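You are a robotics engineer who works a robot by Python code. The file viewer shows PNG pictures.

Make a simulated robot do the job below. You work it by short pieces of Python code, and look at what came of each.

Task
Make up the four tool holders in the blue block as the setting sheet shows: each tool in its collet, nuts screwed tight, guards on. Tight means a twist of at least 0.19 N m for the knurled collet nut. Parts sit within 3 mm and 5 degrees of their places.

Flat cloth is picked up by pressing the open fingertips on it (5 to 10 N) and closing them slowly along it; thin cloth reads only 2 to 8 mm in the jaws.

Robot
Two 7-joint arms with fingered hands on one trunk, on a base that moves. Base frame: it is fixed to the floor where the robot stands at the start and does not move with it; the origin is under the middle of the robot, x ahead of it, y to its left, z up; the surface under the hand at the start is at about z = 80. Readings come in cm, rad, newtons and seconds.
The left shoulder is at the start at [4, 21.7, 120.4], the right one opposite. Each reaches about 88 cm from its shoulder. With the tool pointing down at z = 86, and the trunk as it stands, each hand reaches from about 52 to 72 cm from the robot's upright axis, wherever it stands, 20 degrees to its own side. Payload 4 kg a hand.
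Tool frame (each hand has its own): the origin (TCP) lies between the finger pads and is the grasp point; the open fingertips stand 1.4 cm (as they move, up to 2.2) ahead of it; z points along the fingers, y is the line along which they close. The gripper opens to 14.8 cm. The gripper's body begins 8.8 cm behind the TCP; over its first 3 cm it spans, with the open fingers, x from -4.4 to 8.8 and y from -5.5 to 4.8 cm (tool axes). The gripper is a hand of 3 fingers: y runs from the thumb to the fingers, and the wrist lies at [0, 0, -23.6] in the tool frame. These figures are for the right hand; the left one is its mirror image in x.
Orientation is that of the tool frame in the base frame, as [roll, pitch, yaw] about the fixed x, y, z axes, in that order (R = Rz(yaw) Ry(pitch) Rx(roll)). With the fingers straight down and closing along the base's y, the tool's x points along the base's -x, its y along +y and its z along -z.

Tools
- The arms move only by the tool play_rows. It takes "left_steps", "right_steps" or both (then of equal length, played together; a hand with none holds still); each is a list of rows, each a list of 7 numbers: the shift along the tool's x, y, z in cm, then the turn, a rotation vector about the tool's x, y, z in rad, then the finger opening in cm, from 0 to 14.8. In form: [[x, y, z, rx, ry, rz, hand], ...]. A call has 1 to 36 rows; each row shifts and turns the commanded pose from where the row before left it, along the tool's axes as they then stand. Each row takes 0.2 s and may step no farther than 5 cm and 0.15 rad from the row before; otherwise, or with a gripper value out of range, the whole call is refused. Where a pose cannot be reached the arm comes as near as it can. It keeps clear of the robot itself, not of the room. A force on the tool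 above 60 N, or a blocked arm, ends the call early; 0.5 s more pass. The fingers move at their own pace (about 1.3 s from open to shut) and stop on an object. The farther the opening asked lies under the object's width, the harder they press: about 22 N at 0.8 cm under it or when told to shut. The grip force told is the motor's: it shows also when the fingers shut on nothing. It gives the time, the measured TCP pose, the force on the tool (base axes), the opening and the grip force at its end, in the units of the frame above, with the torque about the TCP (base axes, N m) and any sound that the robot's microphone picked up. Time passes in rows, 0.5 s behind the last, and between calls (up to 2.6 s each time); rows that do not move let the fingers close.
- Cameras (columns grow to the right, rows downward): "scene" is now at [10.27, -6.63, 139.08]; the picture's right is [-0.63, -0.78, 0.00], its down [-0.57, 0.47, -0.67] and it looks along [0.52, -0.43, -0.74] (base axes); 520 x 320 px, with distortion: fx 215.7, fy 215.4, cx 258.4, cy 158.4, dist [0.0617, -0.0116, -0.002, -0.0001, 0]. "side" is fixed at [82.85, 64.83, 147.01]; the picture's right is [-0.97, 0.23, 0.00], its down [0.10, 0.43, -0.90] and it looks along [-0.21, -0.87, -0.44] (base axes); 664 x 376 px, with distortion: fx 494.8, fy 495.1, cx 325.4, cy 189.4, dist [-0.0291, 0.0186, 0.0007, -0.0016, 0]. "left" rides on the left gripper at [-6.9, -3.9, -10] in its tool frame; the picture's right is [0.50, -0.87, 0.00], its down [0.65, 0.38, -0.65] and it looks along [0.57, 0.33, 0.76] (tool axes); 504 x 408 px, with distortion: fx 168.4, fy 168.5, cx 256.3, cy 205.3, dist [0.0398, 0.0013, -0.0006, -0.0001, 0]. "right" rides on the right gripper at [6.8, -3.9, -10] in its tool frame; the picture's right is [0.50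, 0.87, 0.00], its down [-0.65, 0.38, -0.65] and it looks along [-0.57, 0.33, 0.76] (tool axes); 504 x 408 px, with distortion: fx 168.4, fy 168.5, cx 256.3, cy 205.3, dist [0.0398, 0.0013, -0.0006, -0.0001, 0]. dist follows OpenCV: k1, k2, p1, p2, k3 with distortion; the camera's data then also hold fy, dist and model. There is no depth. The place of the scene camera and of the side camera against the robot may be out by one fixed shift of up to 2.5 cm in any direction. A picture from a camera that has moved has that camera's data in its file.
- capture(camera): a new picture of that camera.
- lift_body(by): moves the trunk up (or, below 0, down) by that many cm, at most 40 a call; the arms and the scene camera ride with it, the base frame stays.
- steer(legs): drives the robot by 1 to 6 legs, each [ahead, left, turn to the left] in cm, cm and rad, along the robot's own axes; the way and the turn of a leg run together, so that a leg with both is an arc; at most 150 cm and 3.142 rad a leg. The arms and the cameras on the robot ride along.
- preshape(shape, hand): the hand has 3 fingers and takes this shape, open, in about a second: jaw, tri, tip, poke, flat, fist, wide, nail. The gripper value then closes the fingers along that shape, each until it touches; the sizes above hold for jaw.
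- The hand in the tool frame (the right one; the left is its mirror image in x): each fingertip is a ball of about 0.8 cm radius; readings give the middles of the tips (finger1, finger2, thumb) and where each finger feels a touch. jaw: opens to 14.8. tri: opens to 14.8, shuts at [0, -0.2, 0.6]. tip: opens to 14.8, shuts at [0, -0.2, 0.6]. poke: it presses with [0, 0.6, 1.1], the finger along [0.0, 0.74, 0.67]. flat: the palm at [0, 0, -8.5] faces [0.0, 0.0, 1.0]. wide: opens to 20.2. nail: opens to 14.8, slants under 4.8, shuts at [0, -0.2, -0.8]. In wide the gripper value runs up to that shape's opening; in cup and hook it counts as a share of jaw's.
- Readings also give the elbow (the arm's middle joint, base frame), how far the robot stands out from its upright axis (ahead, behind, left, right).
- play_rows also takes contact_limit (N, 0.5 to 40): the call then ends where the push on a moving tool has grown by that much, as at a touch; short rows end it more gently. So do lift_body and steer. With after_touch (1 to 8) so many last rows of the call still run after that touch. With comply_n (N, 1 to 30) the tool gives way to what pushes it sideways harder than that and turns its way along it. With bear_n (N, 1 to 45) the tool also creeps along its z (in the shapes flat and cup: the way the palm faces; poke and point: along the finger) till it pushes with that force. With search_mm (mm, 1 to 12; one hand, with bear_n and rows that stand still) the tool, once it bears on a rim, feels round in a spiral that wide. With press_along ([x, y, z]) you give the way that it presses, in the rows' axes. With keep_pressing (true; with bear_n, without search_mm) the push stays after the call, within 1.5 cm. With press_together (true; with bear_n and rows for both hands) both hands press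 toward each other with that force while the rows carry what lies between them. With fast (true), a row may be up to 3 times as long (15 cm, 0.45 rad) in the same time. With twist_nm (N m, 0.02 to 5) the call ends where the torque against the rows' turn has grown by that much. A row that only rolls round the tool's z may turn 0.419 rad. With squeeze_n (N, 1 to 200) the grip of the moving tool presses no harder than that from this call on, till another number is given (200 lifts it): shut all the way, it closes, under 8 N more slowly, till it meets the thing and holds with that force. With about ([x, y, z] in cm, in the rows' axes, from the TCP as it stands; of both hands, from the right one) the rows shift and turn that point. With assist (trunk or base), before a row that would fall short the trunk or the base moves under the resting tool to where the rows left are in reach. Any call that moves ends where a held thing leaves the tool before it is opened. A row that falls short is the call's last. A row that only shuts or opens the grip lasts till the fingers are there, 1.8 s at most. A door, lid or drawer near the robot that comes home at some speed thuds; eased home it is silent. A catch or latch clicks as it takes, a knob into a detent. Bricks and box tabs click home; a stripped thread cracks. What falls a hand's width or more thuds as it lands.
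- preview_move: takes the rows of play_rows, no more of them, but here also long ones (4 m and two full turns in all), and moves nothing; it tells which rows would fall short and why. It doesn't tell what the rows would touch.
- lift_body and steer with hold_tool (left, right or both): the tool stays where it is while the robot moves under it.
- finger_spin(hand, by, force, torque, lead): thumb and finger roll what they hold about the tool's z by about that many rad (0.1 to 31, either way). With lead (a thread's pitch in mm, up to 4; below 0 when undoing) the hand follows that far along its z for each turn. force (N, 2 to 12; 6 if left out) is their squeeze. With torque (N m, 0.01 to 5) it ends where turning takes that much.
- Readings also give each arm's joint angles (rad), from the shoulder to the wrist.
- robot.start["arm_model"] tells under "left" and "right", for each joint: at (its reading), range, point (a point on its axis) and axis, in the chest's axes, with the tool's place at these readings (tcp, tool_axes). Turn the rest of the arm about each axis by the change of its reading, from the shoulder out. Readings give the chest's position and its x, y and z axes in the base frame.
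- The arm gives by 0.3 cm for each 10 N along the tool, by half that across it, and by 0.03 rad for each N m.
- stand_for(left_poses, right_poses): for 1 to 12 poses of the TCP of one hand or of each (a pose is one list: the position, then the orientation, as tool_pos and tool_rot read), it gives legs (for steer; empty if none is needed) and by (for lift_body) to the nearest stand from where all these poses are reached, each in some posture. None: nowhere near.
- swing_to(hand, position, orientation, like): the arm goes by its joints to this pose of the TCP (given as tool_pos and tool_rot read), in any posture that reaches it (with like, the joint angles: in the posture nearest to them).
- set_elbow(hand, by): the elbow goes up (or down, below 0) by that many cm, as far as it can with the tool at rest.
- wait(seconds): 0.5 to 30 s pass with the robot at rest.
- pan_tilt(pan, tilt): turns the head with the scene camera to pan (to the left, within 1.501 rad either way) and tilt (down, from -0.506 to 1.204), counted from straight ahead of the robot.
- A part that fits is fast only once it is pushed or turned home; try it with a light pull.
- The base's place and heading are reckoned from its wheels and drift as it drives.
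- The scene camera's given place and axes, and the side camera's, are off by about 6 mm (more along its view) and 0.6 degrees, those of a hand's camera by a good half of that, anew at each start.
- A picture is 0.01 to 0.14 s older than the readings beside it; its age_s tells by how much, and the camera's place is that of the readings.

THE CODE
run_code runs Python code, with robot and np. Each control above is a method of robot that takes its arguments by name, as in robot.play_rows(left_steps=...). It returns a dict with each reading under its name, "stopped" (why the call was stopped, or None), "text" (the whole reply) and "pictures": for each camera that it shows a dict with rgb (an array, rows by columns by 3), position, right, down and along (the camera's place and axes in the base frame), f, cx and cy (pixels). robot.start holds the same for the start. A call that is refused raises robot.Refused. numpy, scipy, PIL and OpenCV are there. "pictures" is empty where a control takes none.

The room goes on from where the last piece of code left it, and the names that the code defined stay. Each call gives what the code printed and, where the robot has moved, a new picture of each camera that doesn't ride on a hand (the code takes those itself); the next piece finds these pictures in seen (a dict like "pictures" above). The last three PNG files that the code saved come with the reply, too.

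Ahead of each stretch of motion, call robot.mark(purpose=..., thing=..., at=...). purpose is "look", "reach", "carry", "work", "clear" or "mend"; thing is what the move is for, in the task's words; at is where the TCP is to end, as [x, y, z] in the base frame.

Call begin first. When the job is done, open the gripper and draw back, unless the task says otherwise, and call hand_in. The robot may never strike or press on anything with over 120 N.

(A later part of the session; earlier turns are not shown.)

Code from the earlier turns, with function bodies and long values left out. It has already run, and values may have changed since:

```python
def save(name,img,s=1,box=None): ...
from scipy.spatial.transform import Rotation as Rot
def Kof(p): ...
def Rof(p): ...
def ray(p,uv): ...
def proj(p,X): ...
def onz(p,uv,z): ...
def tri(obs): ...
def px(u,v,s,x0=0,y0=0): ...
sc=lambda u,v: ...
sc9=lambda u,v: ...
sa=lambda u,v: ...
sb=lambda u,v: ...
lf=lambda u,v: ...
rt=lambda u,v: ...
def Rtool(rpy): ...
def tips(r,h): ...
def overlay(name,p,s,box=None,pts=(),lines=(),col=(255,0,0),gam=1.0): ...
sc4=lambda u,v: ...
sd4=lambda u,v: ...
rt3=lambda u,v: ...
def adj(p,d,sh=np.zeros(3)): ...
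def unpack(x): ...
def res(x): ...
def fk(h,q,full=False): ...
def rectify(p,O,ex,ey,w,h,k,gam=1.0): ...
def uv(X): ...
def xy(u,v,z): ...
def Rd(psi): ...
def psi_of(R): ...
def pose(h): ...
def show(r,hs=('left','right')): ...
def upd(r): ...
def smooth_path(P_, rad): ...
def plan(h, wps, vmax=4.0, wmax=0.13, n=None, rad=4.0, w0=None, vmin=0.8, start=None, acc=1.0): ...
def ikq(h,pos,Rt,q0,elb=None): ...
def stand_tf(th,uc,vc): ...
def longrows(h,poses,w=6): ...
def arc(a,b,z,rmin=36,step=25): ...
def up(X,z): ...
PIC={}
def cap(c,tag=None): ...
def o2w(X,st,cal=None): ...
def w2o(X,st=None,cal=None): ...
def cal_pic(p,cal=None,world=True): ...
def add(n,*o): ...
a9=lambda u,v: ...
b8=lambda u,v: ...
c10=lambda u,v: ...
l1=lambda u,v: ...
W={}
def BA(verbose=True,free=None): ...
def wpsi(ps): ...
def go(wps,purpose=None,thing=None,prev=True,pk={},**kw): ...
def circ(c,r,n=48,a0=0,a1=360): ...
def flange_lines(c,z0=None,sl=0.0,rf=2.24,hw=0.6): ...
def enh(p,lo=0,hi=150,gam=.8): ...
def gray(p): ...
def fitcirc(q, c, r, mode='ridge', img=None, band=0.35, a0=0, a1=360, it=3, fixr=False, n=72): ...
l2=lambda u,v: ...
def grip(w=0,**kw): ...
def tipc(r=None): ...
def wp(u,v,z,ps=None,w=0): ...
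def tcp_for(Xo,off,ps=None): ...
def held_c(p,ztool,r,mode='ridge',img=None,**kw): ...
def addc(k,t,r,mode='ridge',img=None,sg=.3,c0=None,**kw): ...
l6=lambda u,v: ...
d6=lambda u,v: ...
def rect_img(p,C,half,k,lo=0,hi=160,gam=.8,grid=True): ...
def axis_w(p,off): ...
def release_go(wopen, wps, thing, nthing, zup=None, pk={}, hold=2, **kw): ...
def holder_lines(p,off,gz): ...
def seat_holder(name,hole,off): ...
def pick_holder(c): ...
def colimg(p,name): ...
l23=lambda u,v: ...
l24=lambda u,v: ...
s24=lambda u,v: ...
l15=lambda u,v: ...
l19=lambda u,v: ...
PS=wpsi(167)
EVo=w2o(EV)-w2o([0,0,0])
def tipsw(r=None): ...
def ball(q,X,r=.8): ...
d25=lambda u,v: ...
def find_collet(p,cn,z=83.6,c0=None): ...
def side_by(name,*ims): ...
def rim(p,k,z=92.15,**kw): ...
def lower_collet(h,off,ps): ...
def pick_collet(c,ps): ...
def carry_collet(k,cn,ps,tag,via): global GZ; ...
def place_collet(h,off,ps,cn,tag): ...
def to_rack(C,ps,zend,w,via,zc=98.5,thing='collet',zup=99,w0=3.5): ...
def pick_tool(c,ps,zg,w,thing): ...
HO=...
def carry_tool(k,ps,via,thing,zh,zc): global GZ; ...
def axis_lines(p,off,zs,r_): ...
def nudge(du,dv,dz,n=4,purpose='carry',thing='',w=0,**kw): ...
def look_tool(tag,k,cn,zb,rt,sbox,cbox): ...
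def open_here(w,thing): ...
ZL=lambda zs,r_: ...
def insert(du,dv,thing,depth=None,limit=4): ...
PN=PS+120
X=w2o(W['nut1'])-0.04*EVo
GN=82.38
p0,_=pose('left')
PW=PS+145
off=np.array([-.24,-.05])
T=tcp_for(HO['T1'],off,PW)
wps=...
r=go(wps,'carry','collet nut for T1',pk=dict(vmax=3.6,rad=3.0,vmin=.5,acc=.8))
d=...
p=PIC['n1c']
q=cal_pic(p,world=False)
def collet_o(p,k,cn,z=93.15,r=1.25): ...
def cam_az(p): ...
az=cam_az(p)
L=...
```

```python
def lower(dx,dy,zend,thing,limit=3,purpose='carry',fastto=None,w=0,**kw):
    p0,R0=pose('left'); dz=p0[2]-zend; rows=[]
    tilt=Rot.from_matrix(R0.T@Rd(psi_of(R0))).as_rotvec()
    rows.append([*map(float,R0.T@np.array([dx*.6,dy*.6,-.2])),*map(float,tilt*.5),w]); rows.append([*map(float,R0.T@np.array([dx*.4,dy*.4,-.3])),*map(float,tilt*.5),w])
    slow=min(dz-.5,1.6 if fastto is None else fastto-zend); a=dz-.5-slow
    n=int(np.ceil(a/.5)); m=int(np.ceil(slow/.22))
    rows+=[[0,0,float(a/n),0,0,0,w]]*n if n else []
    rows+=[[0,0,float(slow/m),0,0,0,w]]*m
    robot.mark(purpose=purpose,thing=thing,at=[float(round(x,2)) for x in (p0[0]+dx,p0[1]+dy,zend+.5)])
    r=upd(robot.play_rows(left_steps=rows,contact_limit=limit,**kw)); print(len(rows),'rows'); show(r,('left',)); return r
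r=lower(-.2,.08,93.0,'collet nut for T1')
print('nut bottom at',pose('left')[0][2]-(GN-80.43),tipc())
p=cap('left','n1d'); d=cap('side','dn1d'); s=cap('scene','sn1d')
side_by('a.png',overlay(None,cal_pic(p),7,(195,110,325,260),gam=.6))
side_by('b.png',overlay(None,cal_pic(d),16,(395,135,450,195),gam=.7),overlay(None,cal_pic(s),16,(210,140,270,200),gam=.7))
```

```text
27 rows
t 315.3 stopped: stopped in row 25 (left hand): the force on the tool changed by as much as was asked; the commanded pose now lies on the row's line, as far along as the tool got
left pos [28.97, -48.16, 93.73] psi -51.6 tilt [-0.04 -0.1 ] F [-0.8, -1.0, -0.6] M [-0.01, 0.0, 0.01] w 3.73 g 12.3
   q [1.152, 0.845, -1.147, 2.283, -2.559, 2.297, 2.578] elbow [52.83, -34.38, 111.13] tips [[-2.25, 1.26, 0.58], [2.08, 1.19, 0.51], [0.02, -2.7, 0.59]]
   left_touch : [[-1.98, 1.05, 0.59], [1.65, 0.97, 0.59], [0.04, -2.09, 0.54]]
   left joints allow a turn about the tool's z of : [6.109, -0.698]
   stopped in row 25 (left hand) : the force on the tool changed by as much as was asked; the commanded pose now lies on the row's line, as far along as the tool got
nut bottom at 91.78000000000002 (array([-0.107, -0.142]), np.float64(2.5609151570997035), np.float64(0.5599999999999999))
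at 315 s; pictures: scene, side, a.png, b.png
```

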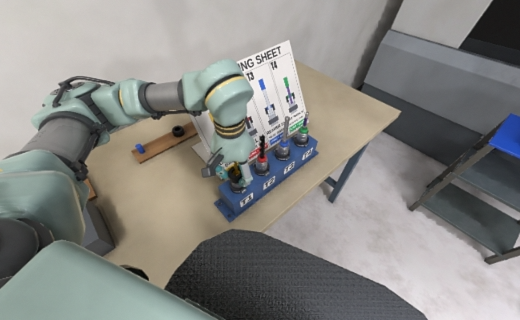

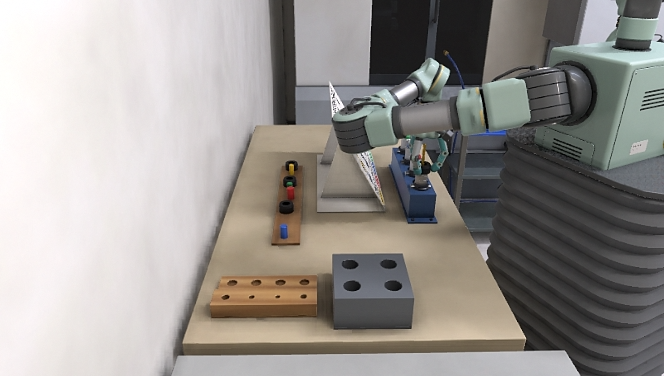

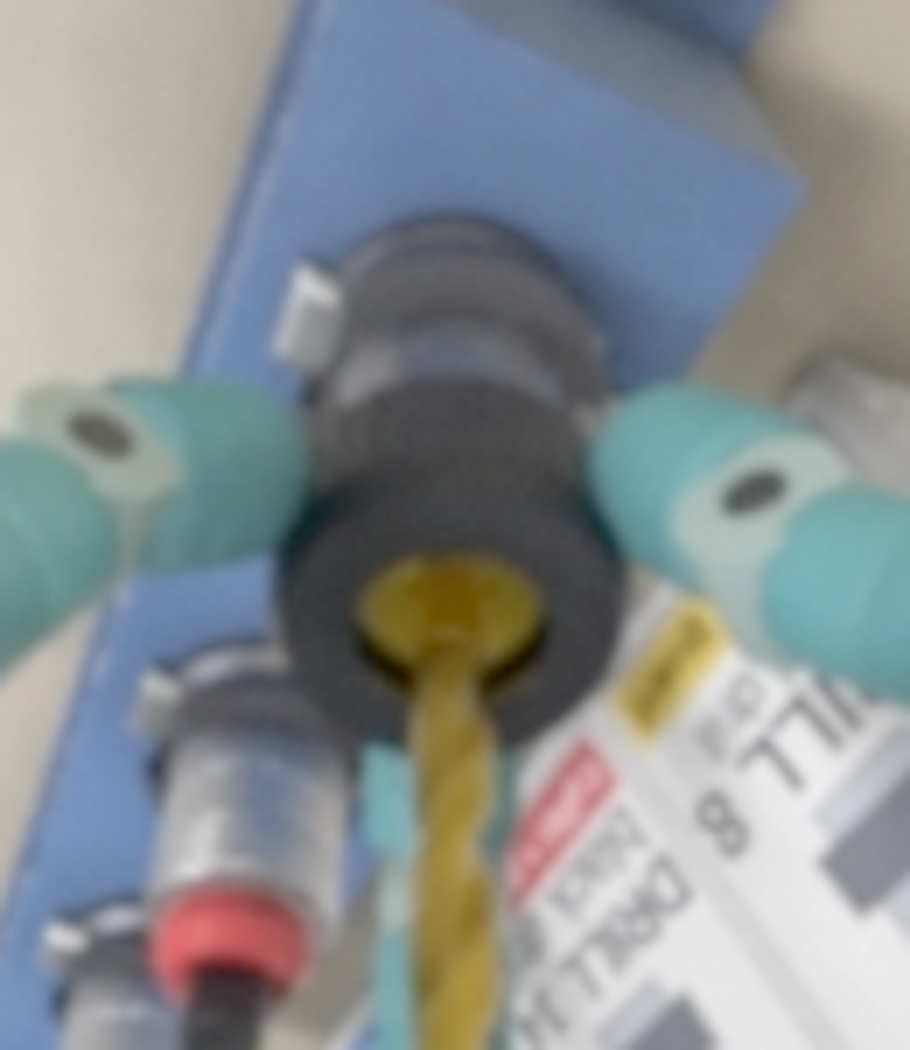

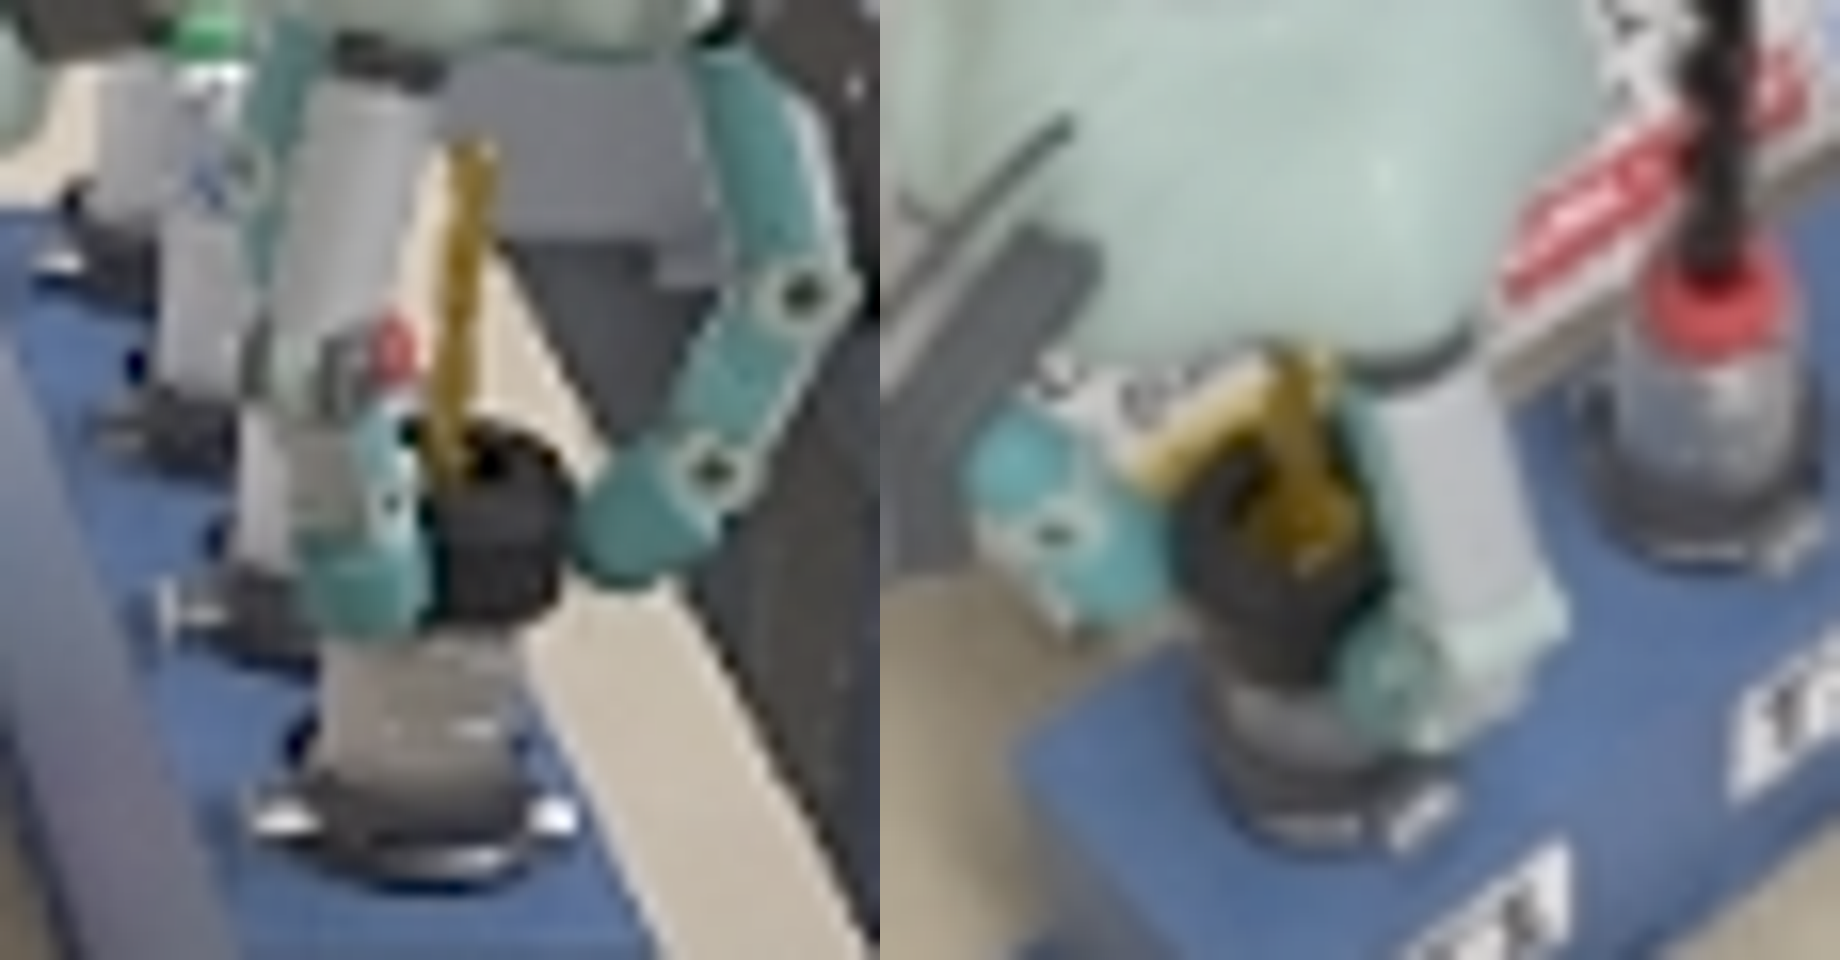

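```python
def turn(ang,about,thing,step=.35,w=0,dz=0,**kw):
    n=int(np.ceil(abs(ang)/step)); p0,R0=pose('left')
    robot.mark(purpose='work',thing=thing,at=[float(round(x,2)) for x in p0])
    if about is not None: kw['about']=[float(about[0]),float(about[1]),0.]
    r=upd(robot.play_rows(left_steps=[[0,0,dz/n,0,0,float(ang/n),w]]*n,**kw)); show(r,('left',)); print('dz',pose('left')[0][2]-p0[2]); return r
print(robot.preview_move(left_steps=[[0,0,0,0,0,.35,0]]*16)['text'][:400])
try:
    r=turn(5.5,(-.2,-.09),'collet nut for T1',bear_n=3,twist_nm=.12)
    print(r['text'][:1500])
except robot.Refused as e: print('REF',e)
p=cap('left','n1e'); d=cap('side','dn1e'); s=cap('scene','sn1e')
side_by('a.png',overlay(None,cal_pic(p),7,(195,110,325,260),gam=.6))
side_by('b.png',overlay(None,cal_pic(d),16,(395,135,450,195),gam=.7),overlay(None,cal_pic(s),16,(210,140,270,200),gam=.7))
```

```text
every row is in reach
left fingertips at the last pose, as now bent (base frame): [[26.5, -48.8, 93.3], [30.8, -49.6, 93.4], [29.6, -45.4, 93.3]]
t 319.6 stopped: None
left pos [29.1, -48.16, 93.45] psi -7.0 tilt [ 0.04 -0.15] F [1.4, -3.5, 0.2] M [-0.12, -0.02, 0.06] w 3.81 g 11.8
   q [1.827, 0.836, -2.037, 2.283, -2.056, 1.485, -2.463] elbow [53.01, -35.71, 126.1] tips [[-2.19, 1.39, 0.64], [2.24, 1.3, 0.65], [-0.06, -2.65, 0.54]]
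   left_touch : [[-1.83, 1.08, 0.65], [1.74, 0.96, 0.61], [-0.01, -2.07, 0.44]]
   left joints allow a turn about the tool's z of : [0.698, -6.109]
dz -0.28000000000000114
clock: 319.6
left_tool_pos: [29.1, -48.16, 93.45]
left_tool_rot: [3.139, -0.001, -0.122]
left_ft_force: [1.4, -3.5, 0.2]
left_torque: [-0.12, -0.02, 0.06]
left_width: 3.81
left_grasp_force: 11.8
left_shape: jaw
left_fingertips: [[-2.19, 1.39, 0.64], [2.24, 1.3, 0.65], [-0.06, -2.65, 0.54]]
left_touch: [[-1.83, 1.08, 0.65], [1.74, 0.96, 0.61], [-0.01, -2.07, 0.44]]
left_joint angles: [1.827, 0.836, -2.037, 2.283, -2.056, 1.485, -2.463]
left_elbow: [53.01, -35.71, 126.1]
right_tool_pos: [-35.06, -54.47, 111.36]
right_tool_rot: [3.14, -0.002, 1.759]
right_ft_force: [0.5, 0.5, 0.3]
right_torque: [-0.03, -0.02, -0.02]
right_width: 14.81
right_grasp_force: 0.0
right_shape: jaw
right_fingertips: [[7.15, 4.18, 0.64], [-7.11, 4.15, 0.58], [-0.01, -8.23, 0.51]]
right_joint angles: [0.073, 2.121, -0.021, 2.119, -1.539, 1.602, 1.557]
right_elbow: [-49.79, -30.59, 139.76]
left joints allow a turn about the tool's z of: [0.698, -6.109]
trunk travel left (down, up): [-37.7, 12.8]
robot x, y, heading: [1.06, -15.65, -1.377]
stands out: [43.5, 27.6, 54.3, 60.9]
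chest position: [1.19, -15.71, 120.59]
chest axes: [[0.1865, -0.9825, -0.0039], [0.9825, 0.1865, 0.0005], [0.0002, -0.0039, 1.0]]
head pan, tilt: [0.398, 0.88]
at 320 s; pictures: scene, side, a.png, b.png
```

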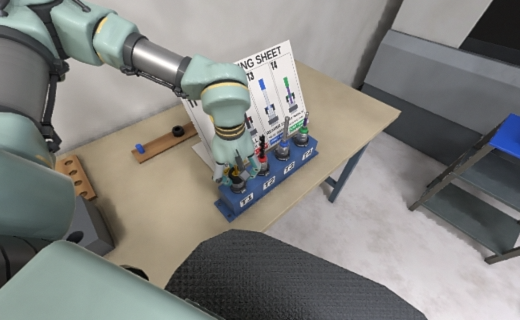

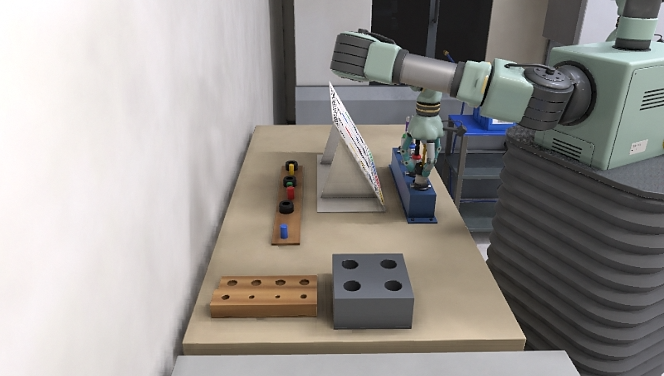

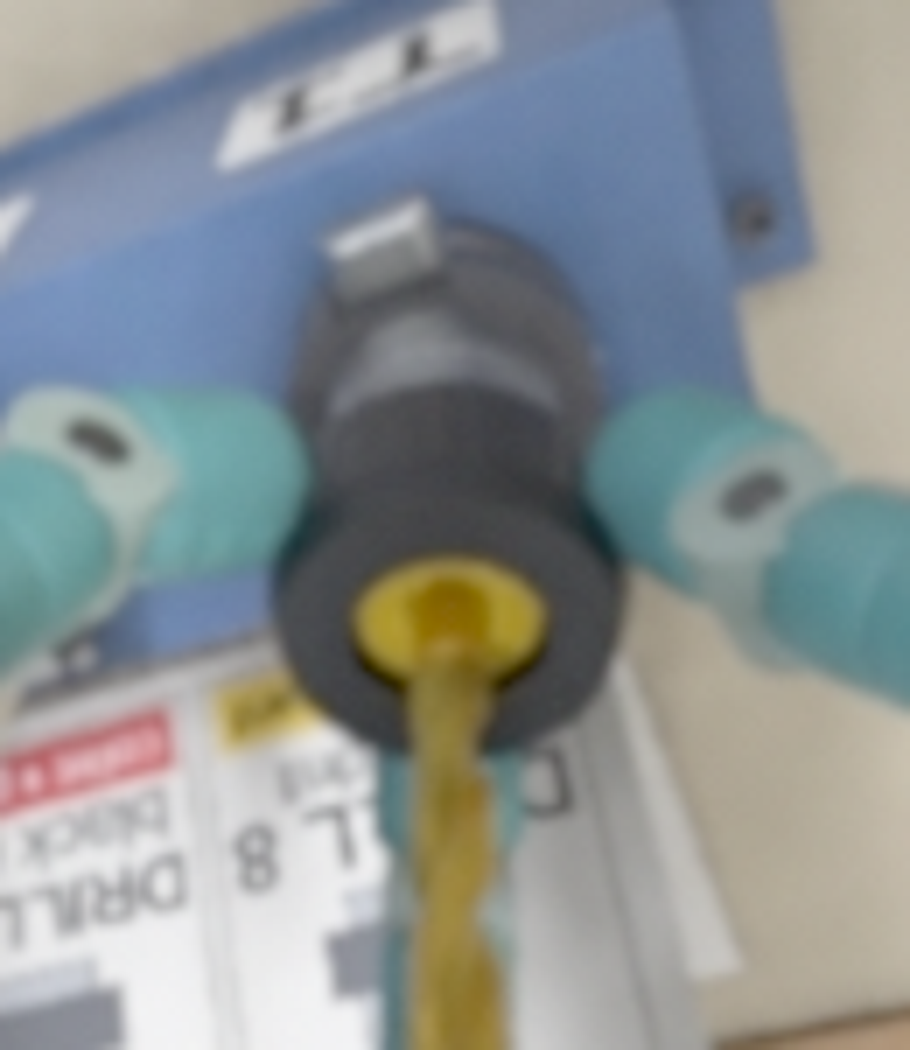

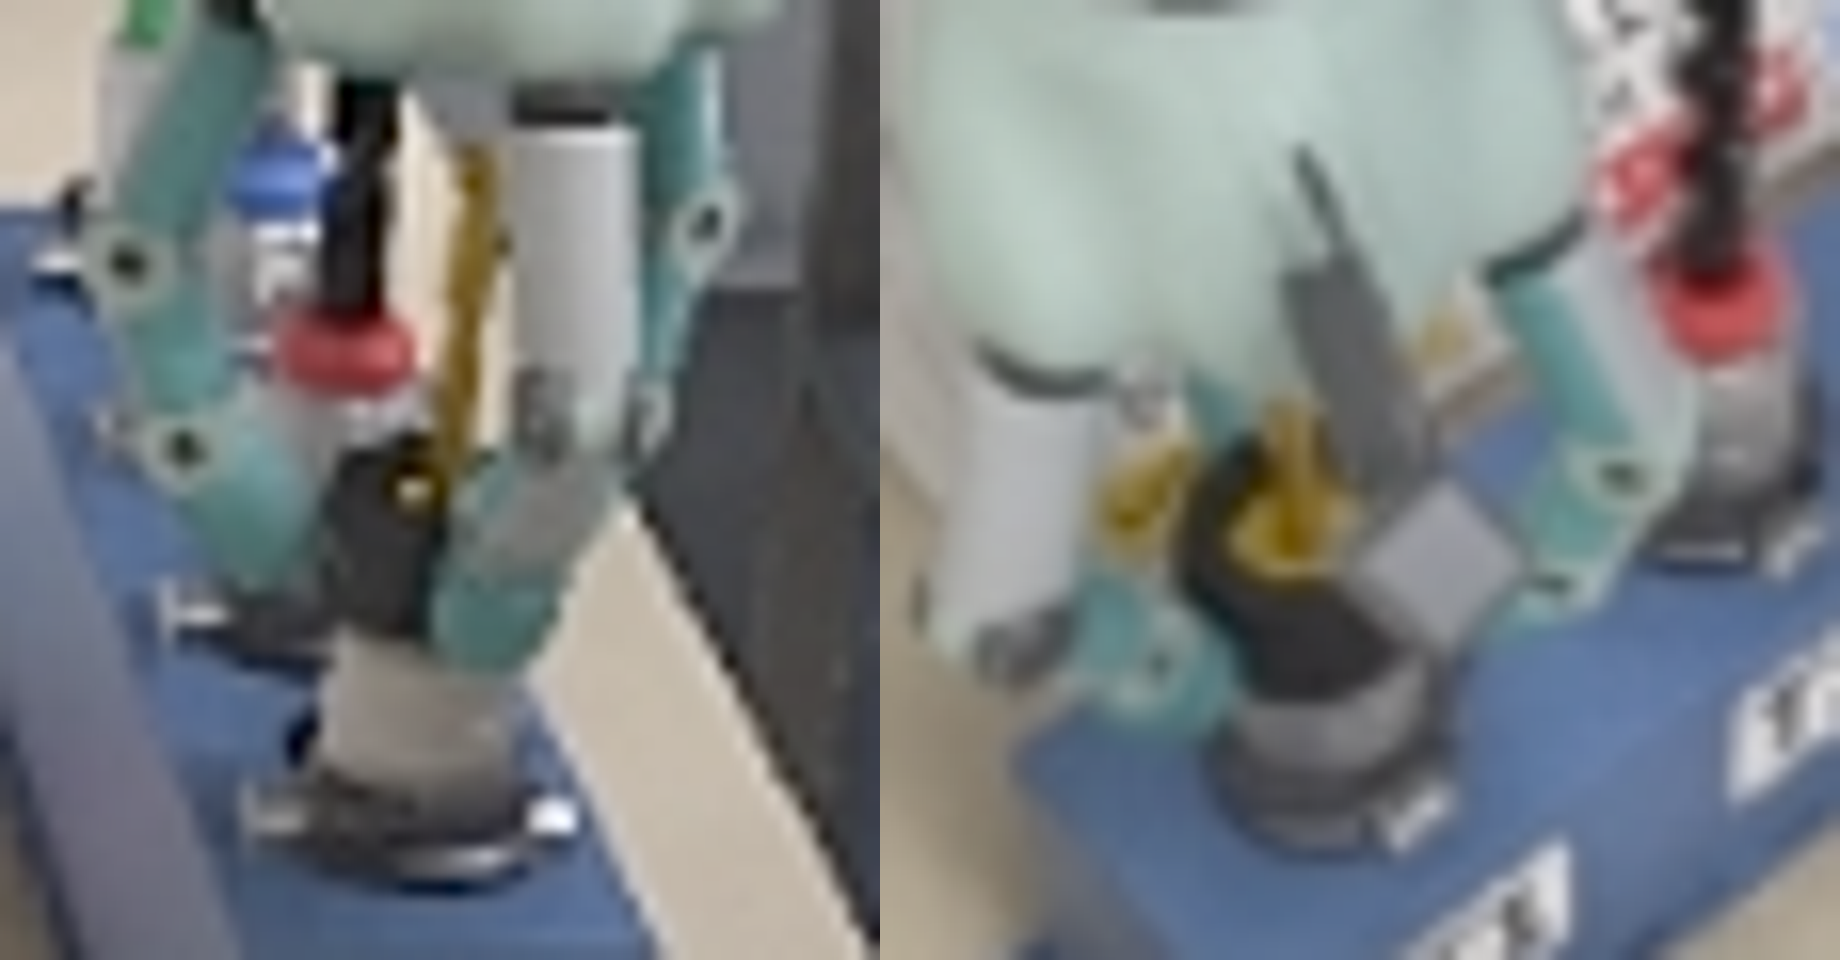

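```python
def wind(ang,C,z,thing,w=4.8,step=.41):
    p0,R0=pose('left'); D=R0.T@(np.array([C[0],C[1],z])-p0); n=int(np.ceil((abs(ang)-.12)/step))
    robot.mark(purpose='work',thing=thing,at=[float(round(x,2)) for x in (C[0],C[1],z)])
    rows=[[0,0,0,0,0,0,w],[*map(float,D),0,0,-.12,w]]+[[0,0,0,0,0,float(-(abs(ang)-.12)/n),w]]*n
    r=upd(robot.play_rows(left_steps=rows)); show(r,('left',)); return r
r=wind(5.5,(28.99,-48.03),93.4,'collet nut for T1')
p=cap('left','n1f'); d=cap('side','dn1f'); s=cap('scene','sn1f')
side_by('a.png',overlay(None,cal_pic(p),7,(195,110,325,260),gam=.6))
side_by('b.png',overlay(None,cal_pic(d),16,(395,135,450,195),gam=.7),overlay(None,cal_pic(s),16,(210,140,270,200),gam=.7))
```

```text
t 324.5 stopped: None
left pos [29.02, -47.73, 93.35] psi -51.6 tilt [-0.15 -0.05] F [-0.2, -0.9, -0.7] M [-0.01, -0.02, 0.01] w 4.82 g 0.1
   q [1.119, 0.841, -1.124, 2.29, -2.59, 2.32, 2.562] elbow [52.74, -34.05, 110.14] tips [[-2.78, 1.65, 0.66], [2.78, 1.57, 0.59], [-0.06, -3.2, 0.58]]
   left joints allow a turn about the tool's z of : [6.109, -0.698]
at 324 s; pictures: scene, side, a.png, b.png
```

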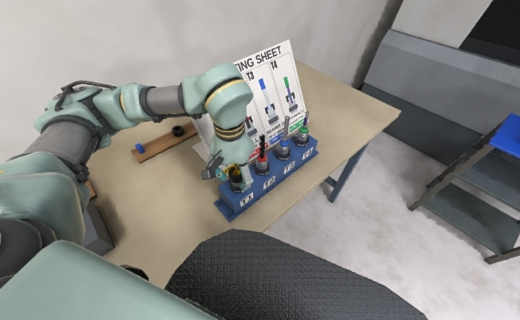

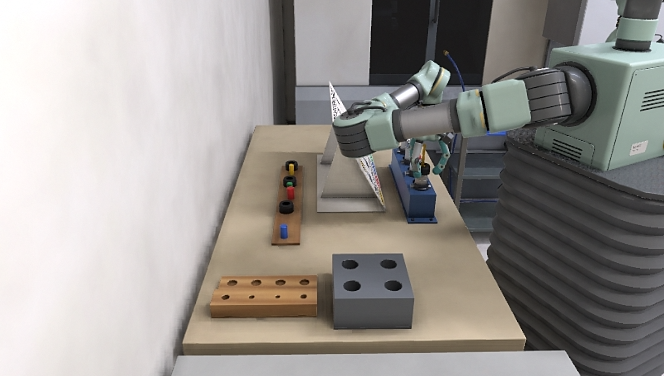

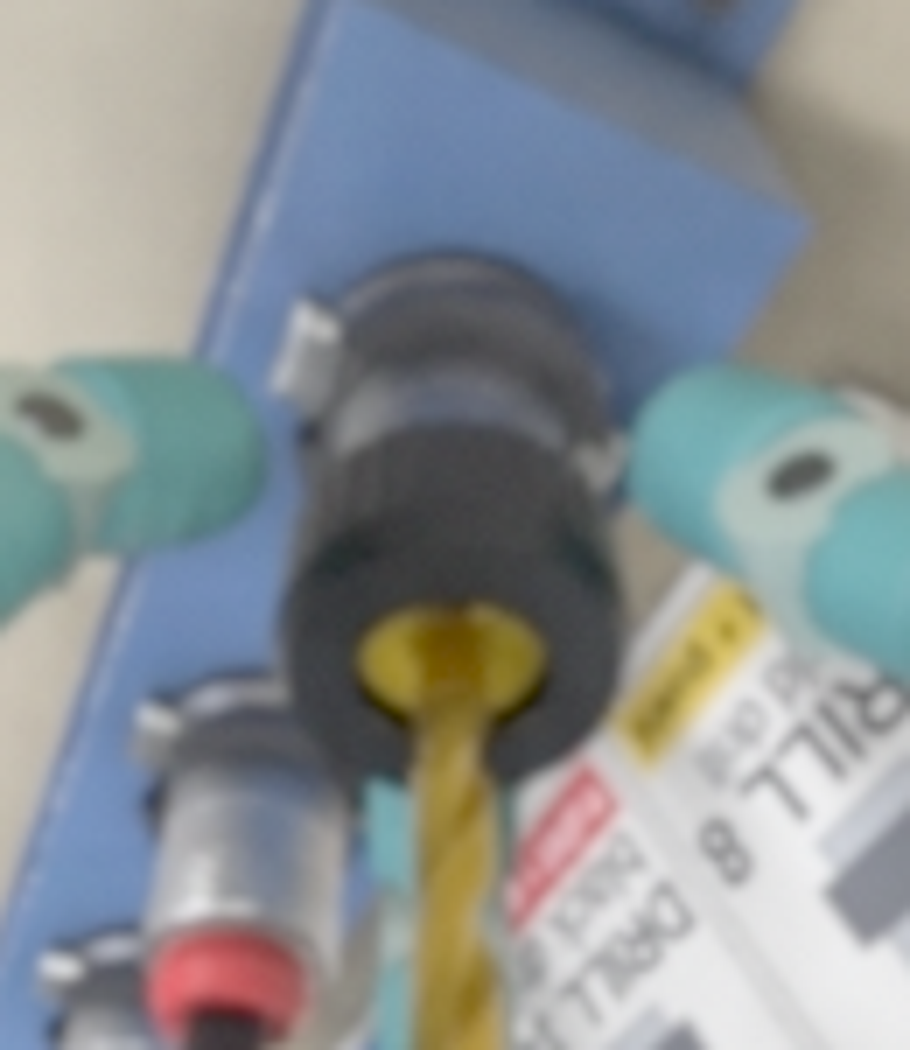

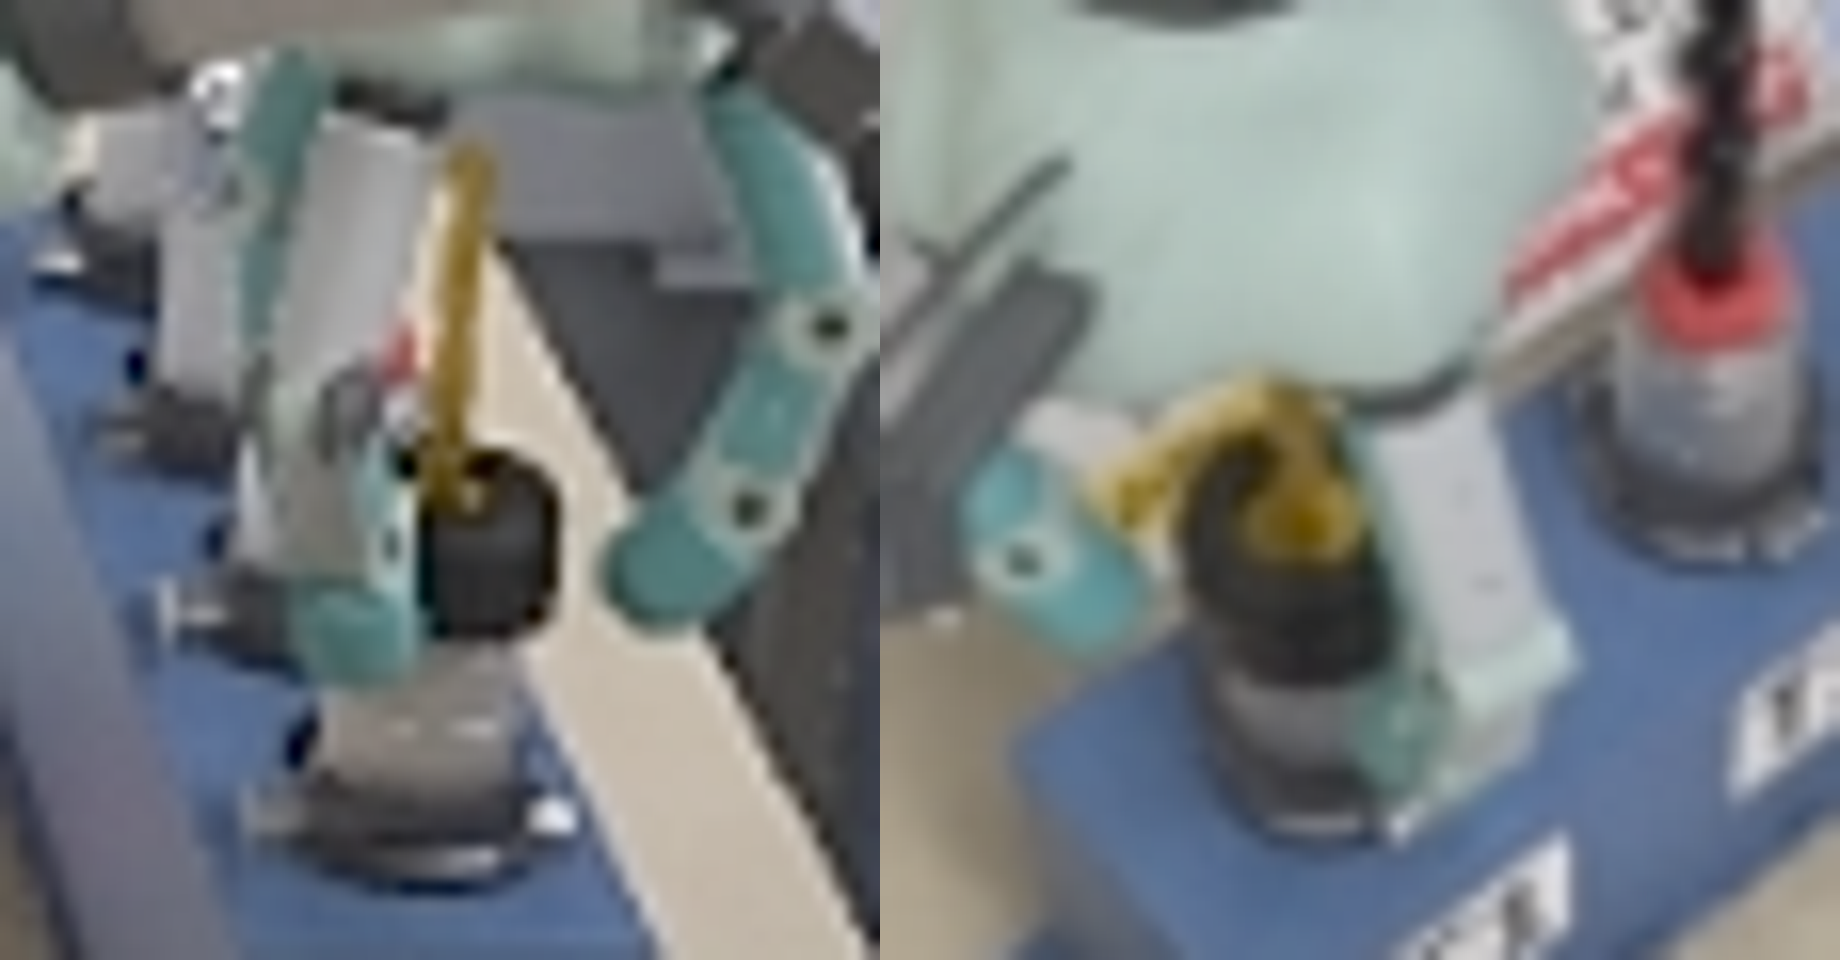

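```python
def nut_c(p,z,cn,k):
    q=cal_pic(p,world=False); c0=np.array(HO[k],float); c0[2]=z; az=cam_az(p)
    c,r_,e,n=fitcirc(q,c0,1.0,'in',img=colimg(p,cn),band=.4,a0=az-75,a1=az+75,fixr=True); return c.round(2),round(e,3)
for t,z in (('n1d',94.0),('n1e',93.75),('n1f',93.75),('n1f',93.85)): print(t,nut_c(PIC[t],z,'yellow','T1'),PIC[t]['tp'])
def stroke(ang,D,thing,step=.35,tw=.12,bear=3,about=None,**kw):
    p0,R0=pose('left'); n=int(np.ceil(abs(ang)/step)); d_=R0.T@np.array([D[0],D[1],0.])
    robot.mark(purpose='work',thing=thing,at=[float(round(x,2)) for x in p0+[D[0],D[1],-.2]])
    rows=([[*map(float,d_),0,0,0,4.4]] if np.linalg.norm(d_)>.04 else [])+[[0,0,0,0,0,0,0]]
    r=upd(robot.play_rows(left_steps=rows)); show(r,('left',)); p1,R1=pose('left')
    if about is not None: kw['about']=[float(about[0]),float(about[1]),0.]
    r=upd(robot.play_rows(left_steps=[[0,0,0,0,0,float(ang/n),0]]*n,bear_n=bear,twist_nm=tw,**kw)); show(r,('left',)); print('dz',pose('left')[0][2]-p1[2],'turned',(psi_of(R1)-psi_of(pose('left')[1]))%360); return r
r=stroke(5.6,(-.04,-.28),'collet nut for T1')
p=cap('left','n1g'); d=cap('side','dn1g'); s=cap('scene','sn1g')
side_by('a.png',overlay(None,cal_pic(p),7,(195,110,325,260),gam=.6))
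side_by('b.png',overlay(None,cal_pic(d),16,(395,135,450,195),gam=.7),overlay(None,cal_pic(s),16,(210,140,270,200),gam=.7))
```

```text
n1d (array([ 28.85, -47.96,  94.  ]), 0.017) [ 28.97 -48.16  93.73]
n1e (array([ 28.93, -48.16,  93.75]), 0.001) [ 29.1  -48.16  93.45]
n1f (array([ 28.96, -48.02,  93.75]), 0.018) [ 29.02 -47.73  93.35]
n1f (array([ 28.95, -47.95,  93.85]), 0.017) [ 29.02 -47.73  93.35]
t 325.8 stopped: None
left pos [28.86, -48.13, 93.21] psi -51.6 tilt [-0.15 -0.05] F [-0.7, -1.0, -0.7] M [-0.01, 0.01, 0.03] w 4.22 g 12.2
   q [1.122, 0.836, -1.127, 2.281, -2.592, 2.318, 2.56] elbow [52.77, -34.44, 110.28] tips [[-2.09, 1.26, 0.47], [2.31, 1.26, 0.52], [-0.01, -2.71, 0.51]]
   left_touch : [[-1.68, 0.96, 0.44], [1.94, 1.07, 0.47], [0.11, -2.18, 0.55]]
   left joints allow a turn about the tool's z of : [6.109, -0.698]
t 329.8 stopped: None
left pos [28.97, -48.13, 93.11] psi -12.4 tilt [-0.09 -0.13] F [2.0, -1.6, 2.1] M [-0.04, -0.09, 0.03] w 4.2 g 12.3
   q [1.822, 0.826, -2.044, 2.279, -2.058, 1.475, -2.548] elbow [52.66, -36.14, 125.96] tips [[-2.06, 1.28, 0.38], [2.37, 1.24, 0.52], [0.01, -2.77, 0.46]]
   left_touch : [[-1.55, 1.04, 0.45], [1.82, 1.14, 0.54], [0.1, -2.19, 0.36]]
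   left joints allow a turn about the tool's z of : [0.524, -6.283]
dz -0.09999999999999432 turned 320.8096868130517
at 330 s; pictures: scene, side, a.png, b.png
```

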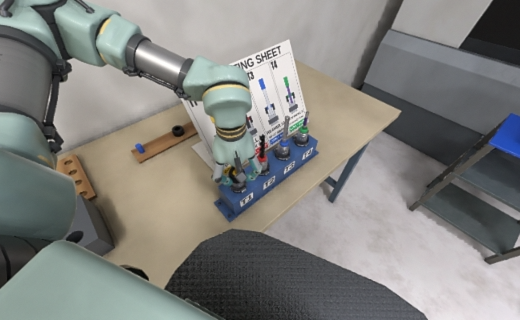

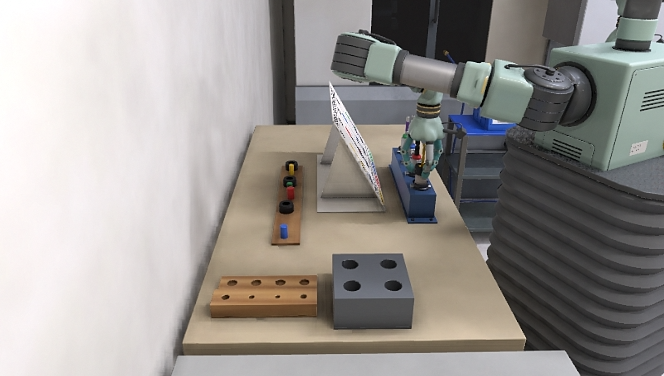

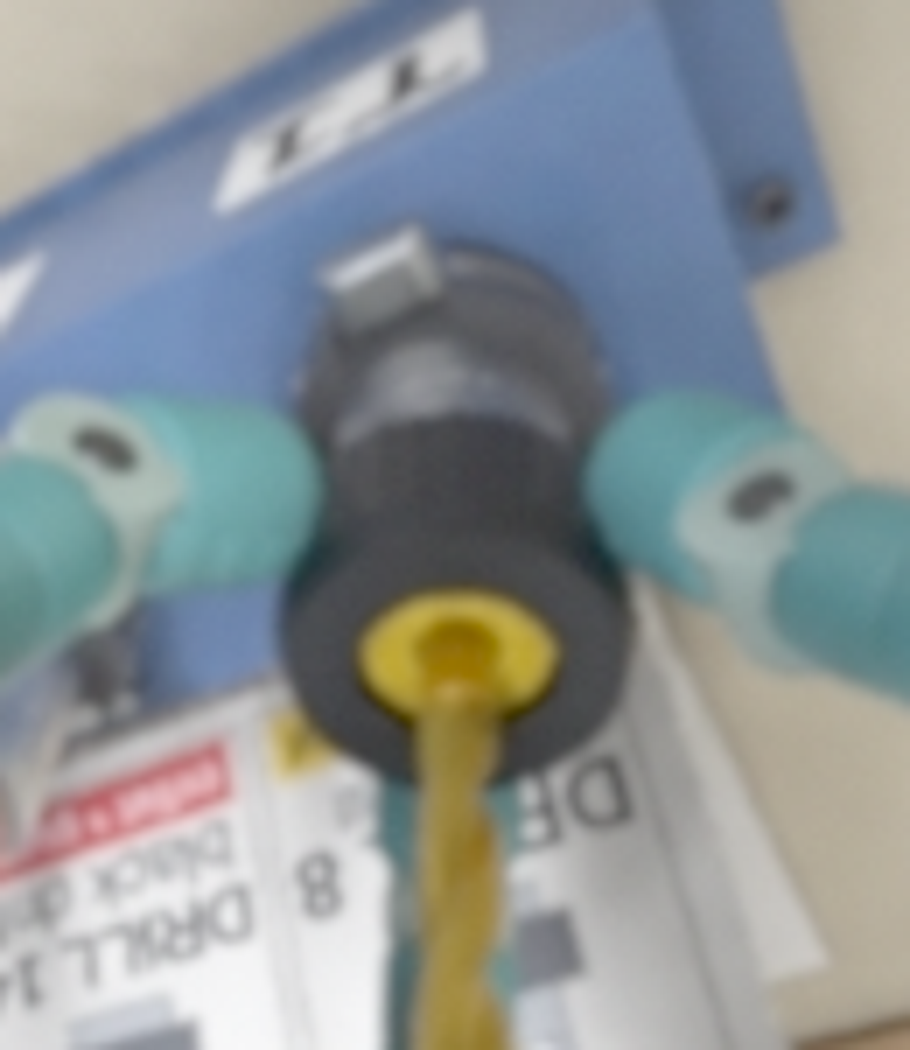

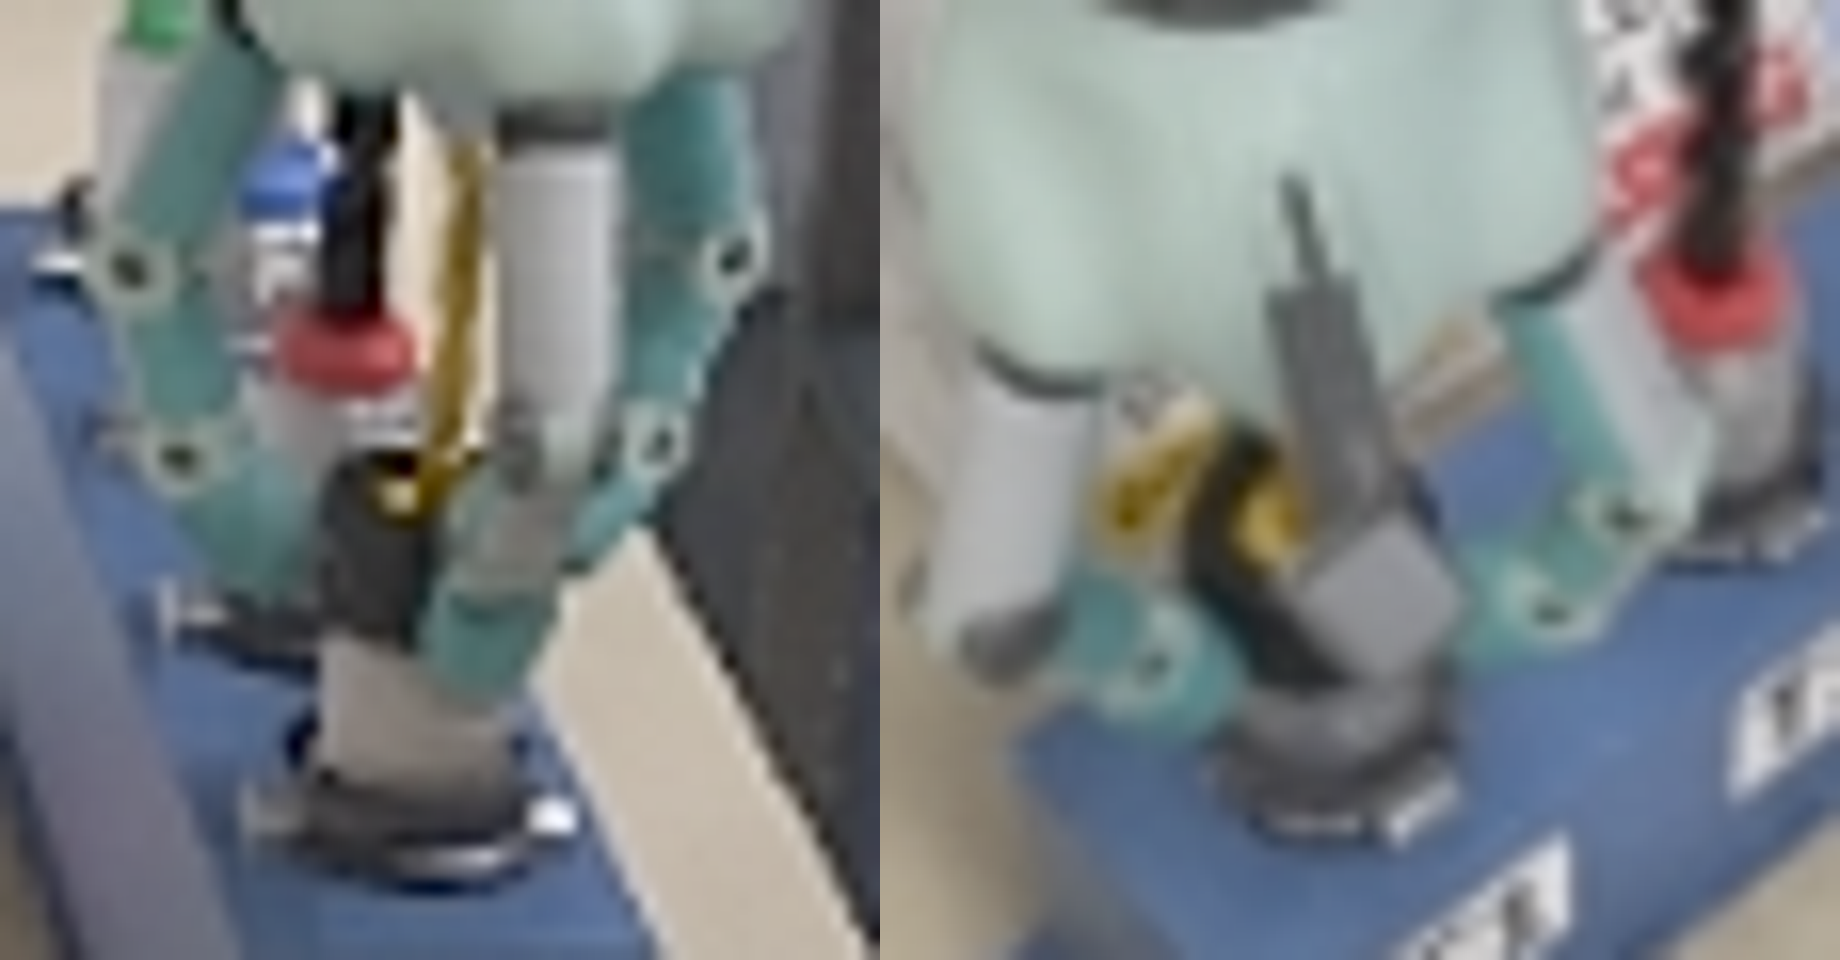

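```python
def brief(r,tag=''):
    p,R=pose('left'); print(tag,'t',r['clock'],p,'psi %.0f'%psi_of(R),'F',r['left_ft_force'],'M',r['left_torque'],'w',r['left_width'],'g',r['left_grasp_force'],'q7',r['left_joint angles'][6],'elb',r['left_elbow'][2],'|',r['stopped'],{k:r[k] for k in r if 'sound' in k or 'heard' in k})
def wind2(ang,thing,w=4.8,step=.41,D=None):
    p0,R0=pose('left'); robot.mark(purpose='work',thing=thing,at=[float(round(x,2)) for x in p0])
    rows=[[0,0,0,0,0,0,w]]
    if D is not None: rows.append([*map(float,R0.T@np.array(D)),0,0,-.12,w]); ang-=.12
    n=int(np.ceil(ang/step)); rows+=[[0,0,0,0,0,float(-ang/n),w]]*n
    r=upd(robot.play_rows(left_steps=rows)); brief(r,'wind'); return r
def stroke2(ang,thing,sq=8,step=.35,tw=.12,bear=3):
    p0,R0=pose('left'); n=int(np.ceil(ang/step)); robot.mark(purpose='work',thing=thing,at=[float(round(x,2)) for x in p0-[0,0,.13]])
    r=upd(robot.play_rows(left_steps=[[0,0,0,0,0,0,0]],squeeze_n=sq)); brief(r,'grip')
    r=upd(robot.play_rows(left_steps=[[0,0,0,0,0,float(ang/n),0]]*n,bear_n=bear,twist_nm=tw)); brief(r,'turn'); return r
for i in range(2):
    r=wind2(5.6,'collet nut for T1')
    if r['stopped'] or np.linalg.norm(pose('left')[0][:2]-[28.96,-48.03])>.4: break
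    r=stroke2(5.6,'collet nut for T1')
    PIC['dn1s%d'%i]=cap('side'); PIC['n1s%d'%i]=cap('left')
    if r['stopped']: break
p=cap('left','n1h'); d=cap('side','dn1h'); s=cap('scene','sn1h')
side_by('a.png',overlay(None,cal_pic(p),7,(195,110,325,260),gam=.6))
side_by('b.png',*[overlay(None,cal_pic(PIC[t]),16,(408,152,436,195),gam=.7) for t in ('dn1d','dn1e','dn1g','dn1h')])
```

```text
wind t 333.9 [ 28.93 -48.07  92.97] psi -51 F [0.7, 1.4, 1.3] M [0.03, -0.01, -0.04] w 4.69 g 0.0 q7 2.548 elb 109.6 | None {}
grip t 334.7 [ 28.81 -48.17  92.85] psi -51 F [-0.1, -1.5, -0.2] M [-0.02, -0.02, -0.03] w 4.31 g 7.7 q7 2.546 elb 109.6 | None {}
turn t 338.7 [ 28.86 -48.36  92.51] psi -12 F [4.1, -2.6, 2.5] M [-0.04, -0.02, 0.06] w 4.18 g 7.4 q7 -2.541 elb 125.84 | None {}
wind t 343.6 [ 28.73 -48.04  92.53] psi -51 F [-0.4, -0.4, 0.0] M [-0.01, 0.01, -0.01] w 4.59 g 0.1 q7 2.576 elb 110.07 | None {}
grip t 344.5 [ 28.68 -48.08  92.57] psi -51 F [-2.3, 0.9, 0.1] M [-0.01, 0.02, 0.0] w 4.15 g 6.9 q7 2.574 elb 110.07 | None {}
turn t 348.5 [ 28.82 -48.08  92.47] psi -12 F [-0.1, -2.2, 3.3] M [-0.04, -0.05, 0.04] w 4.03 g 7.5 q7 -2.531 elb 125.58 | None {}
at 348 s; pictures: scene, side, a.png, b.png
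```

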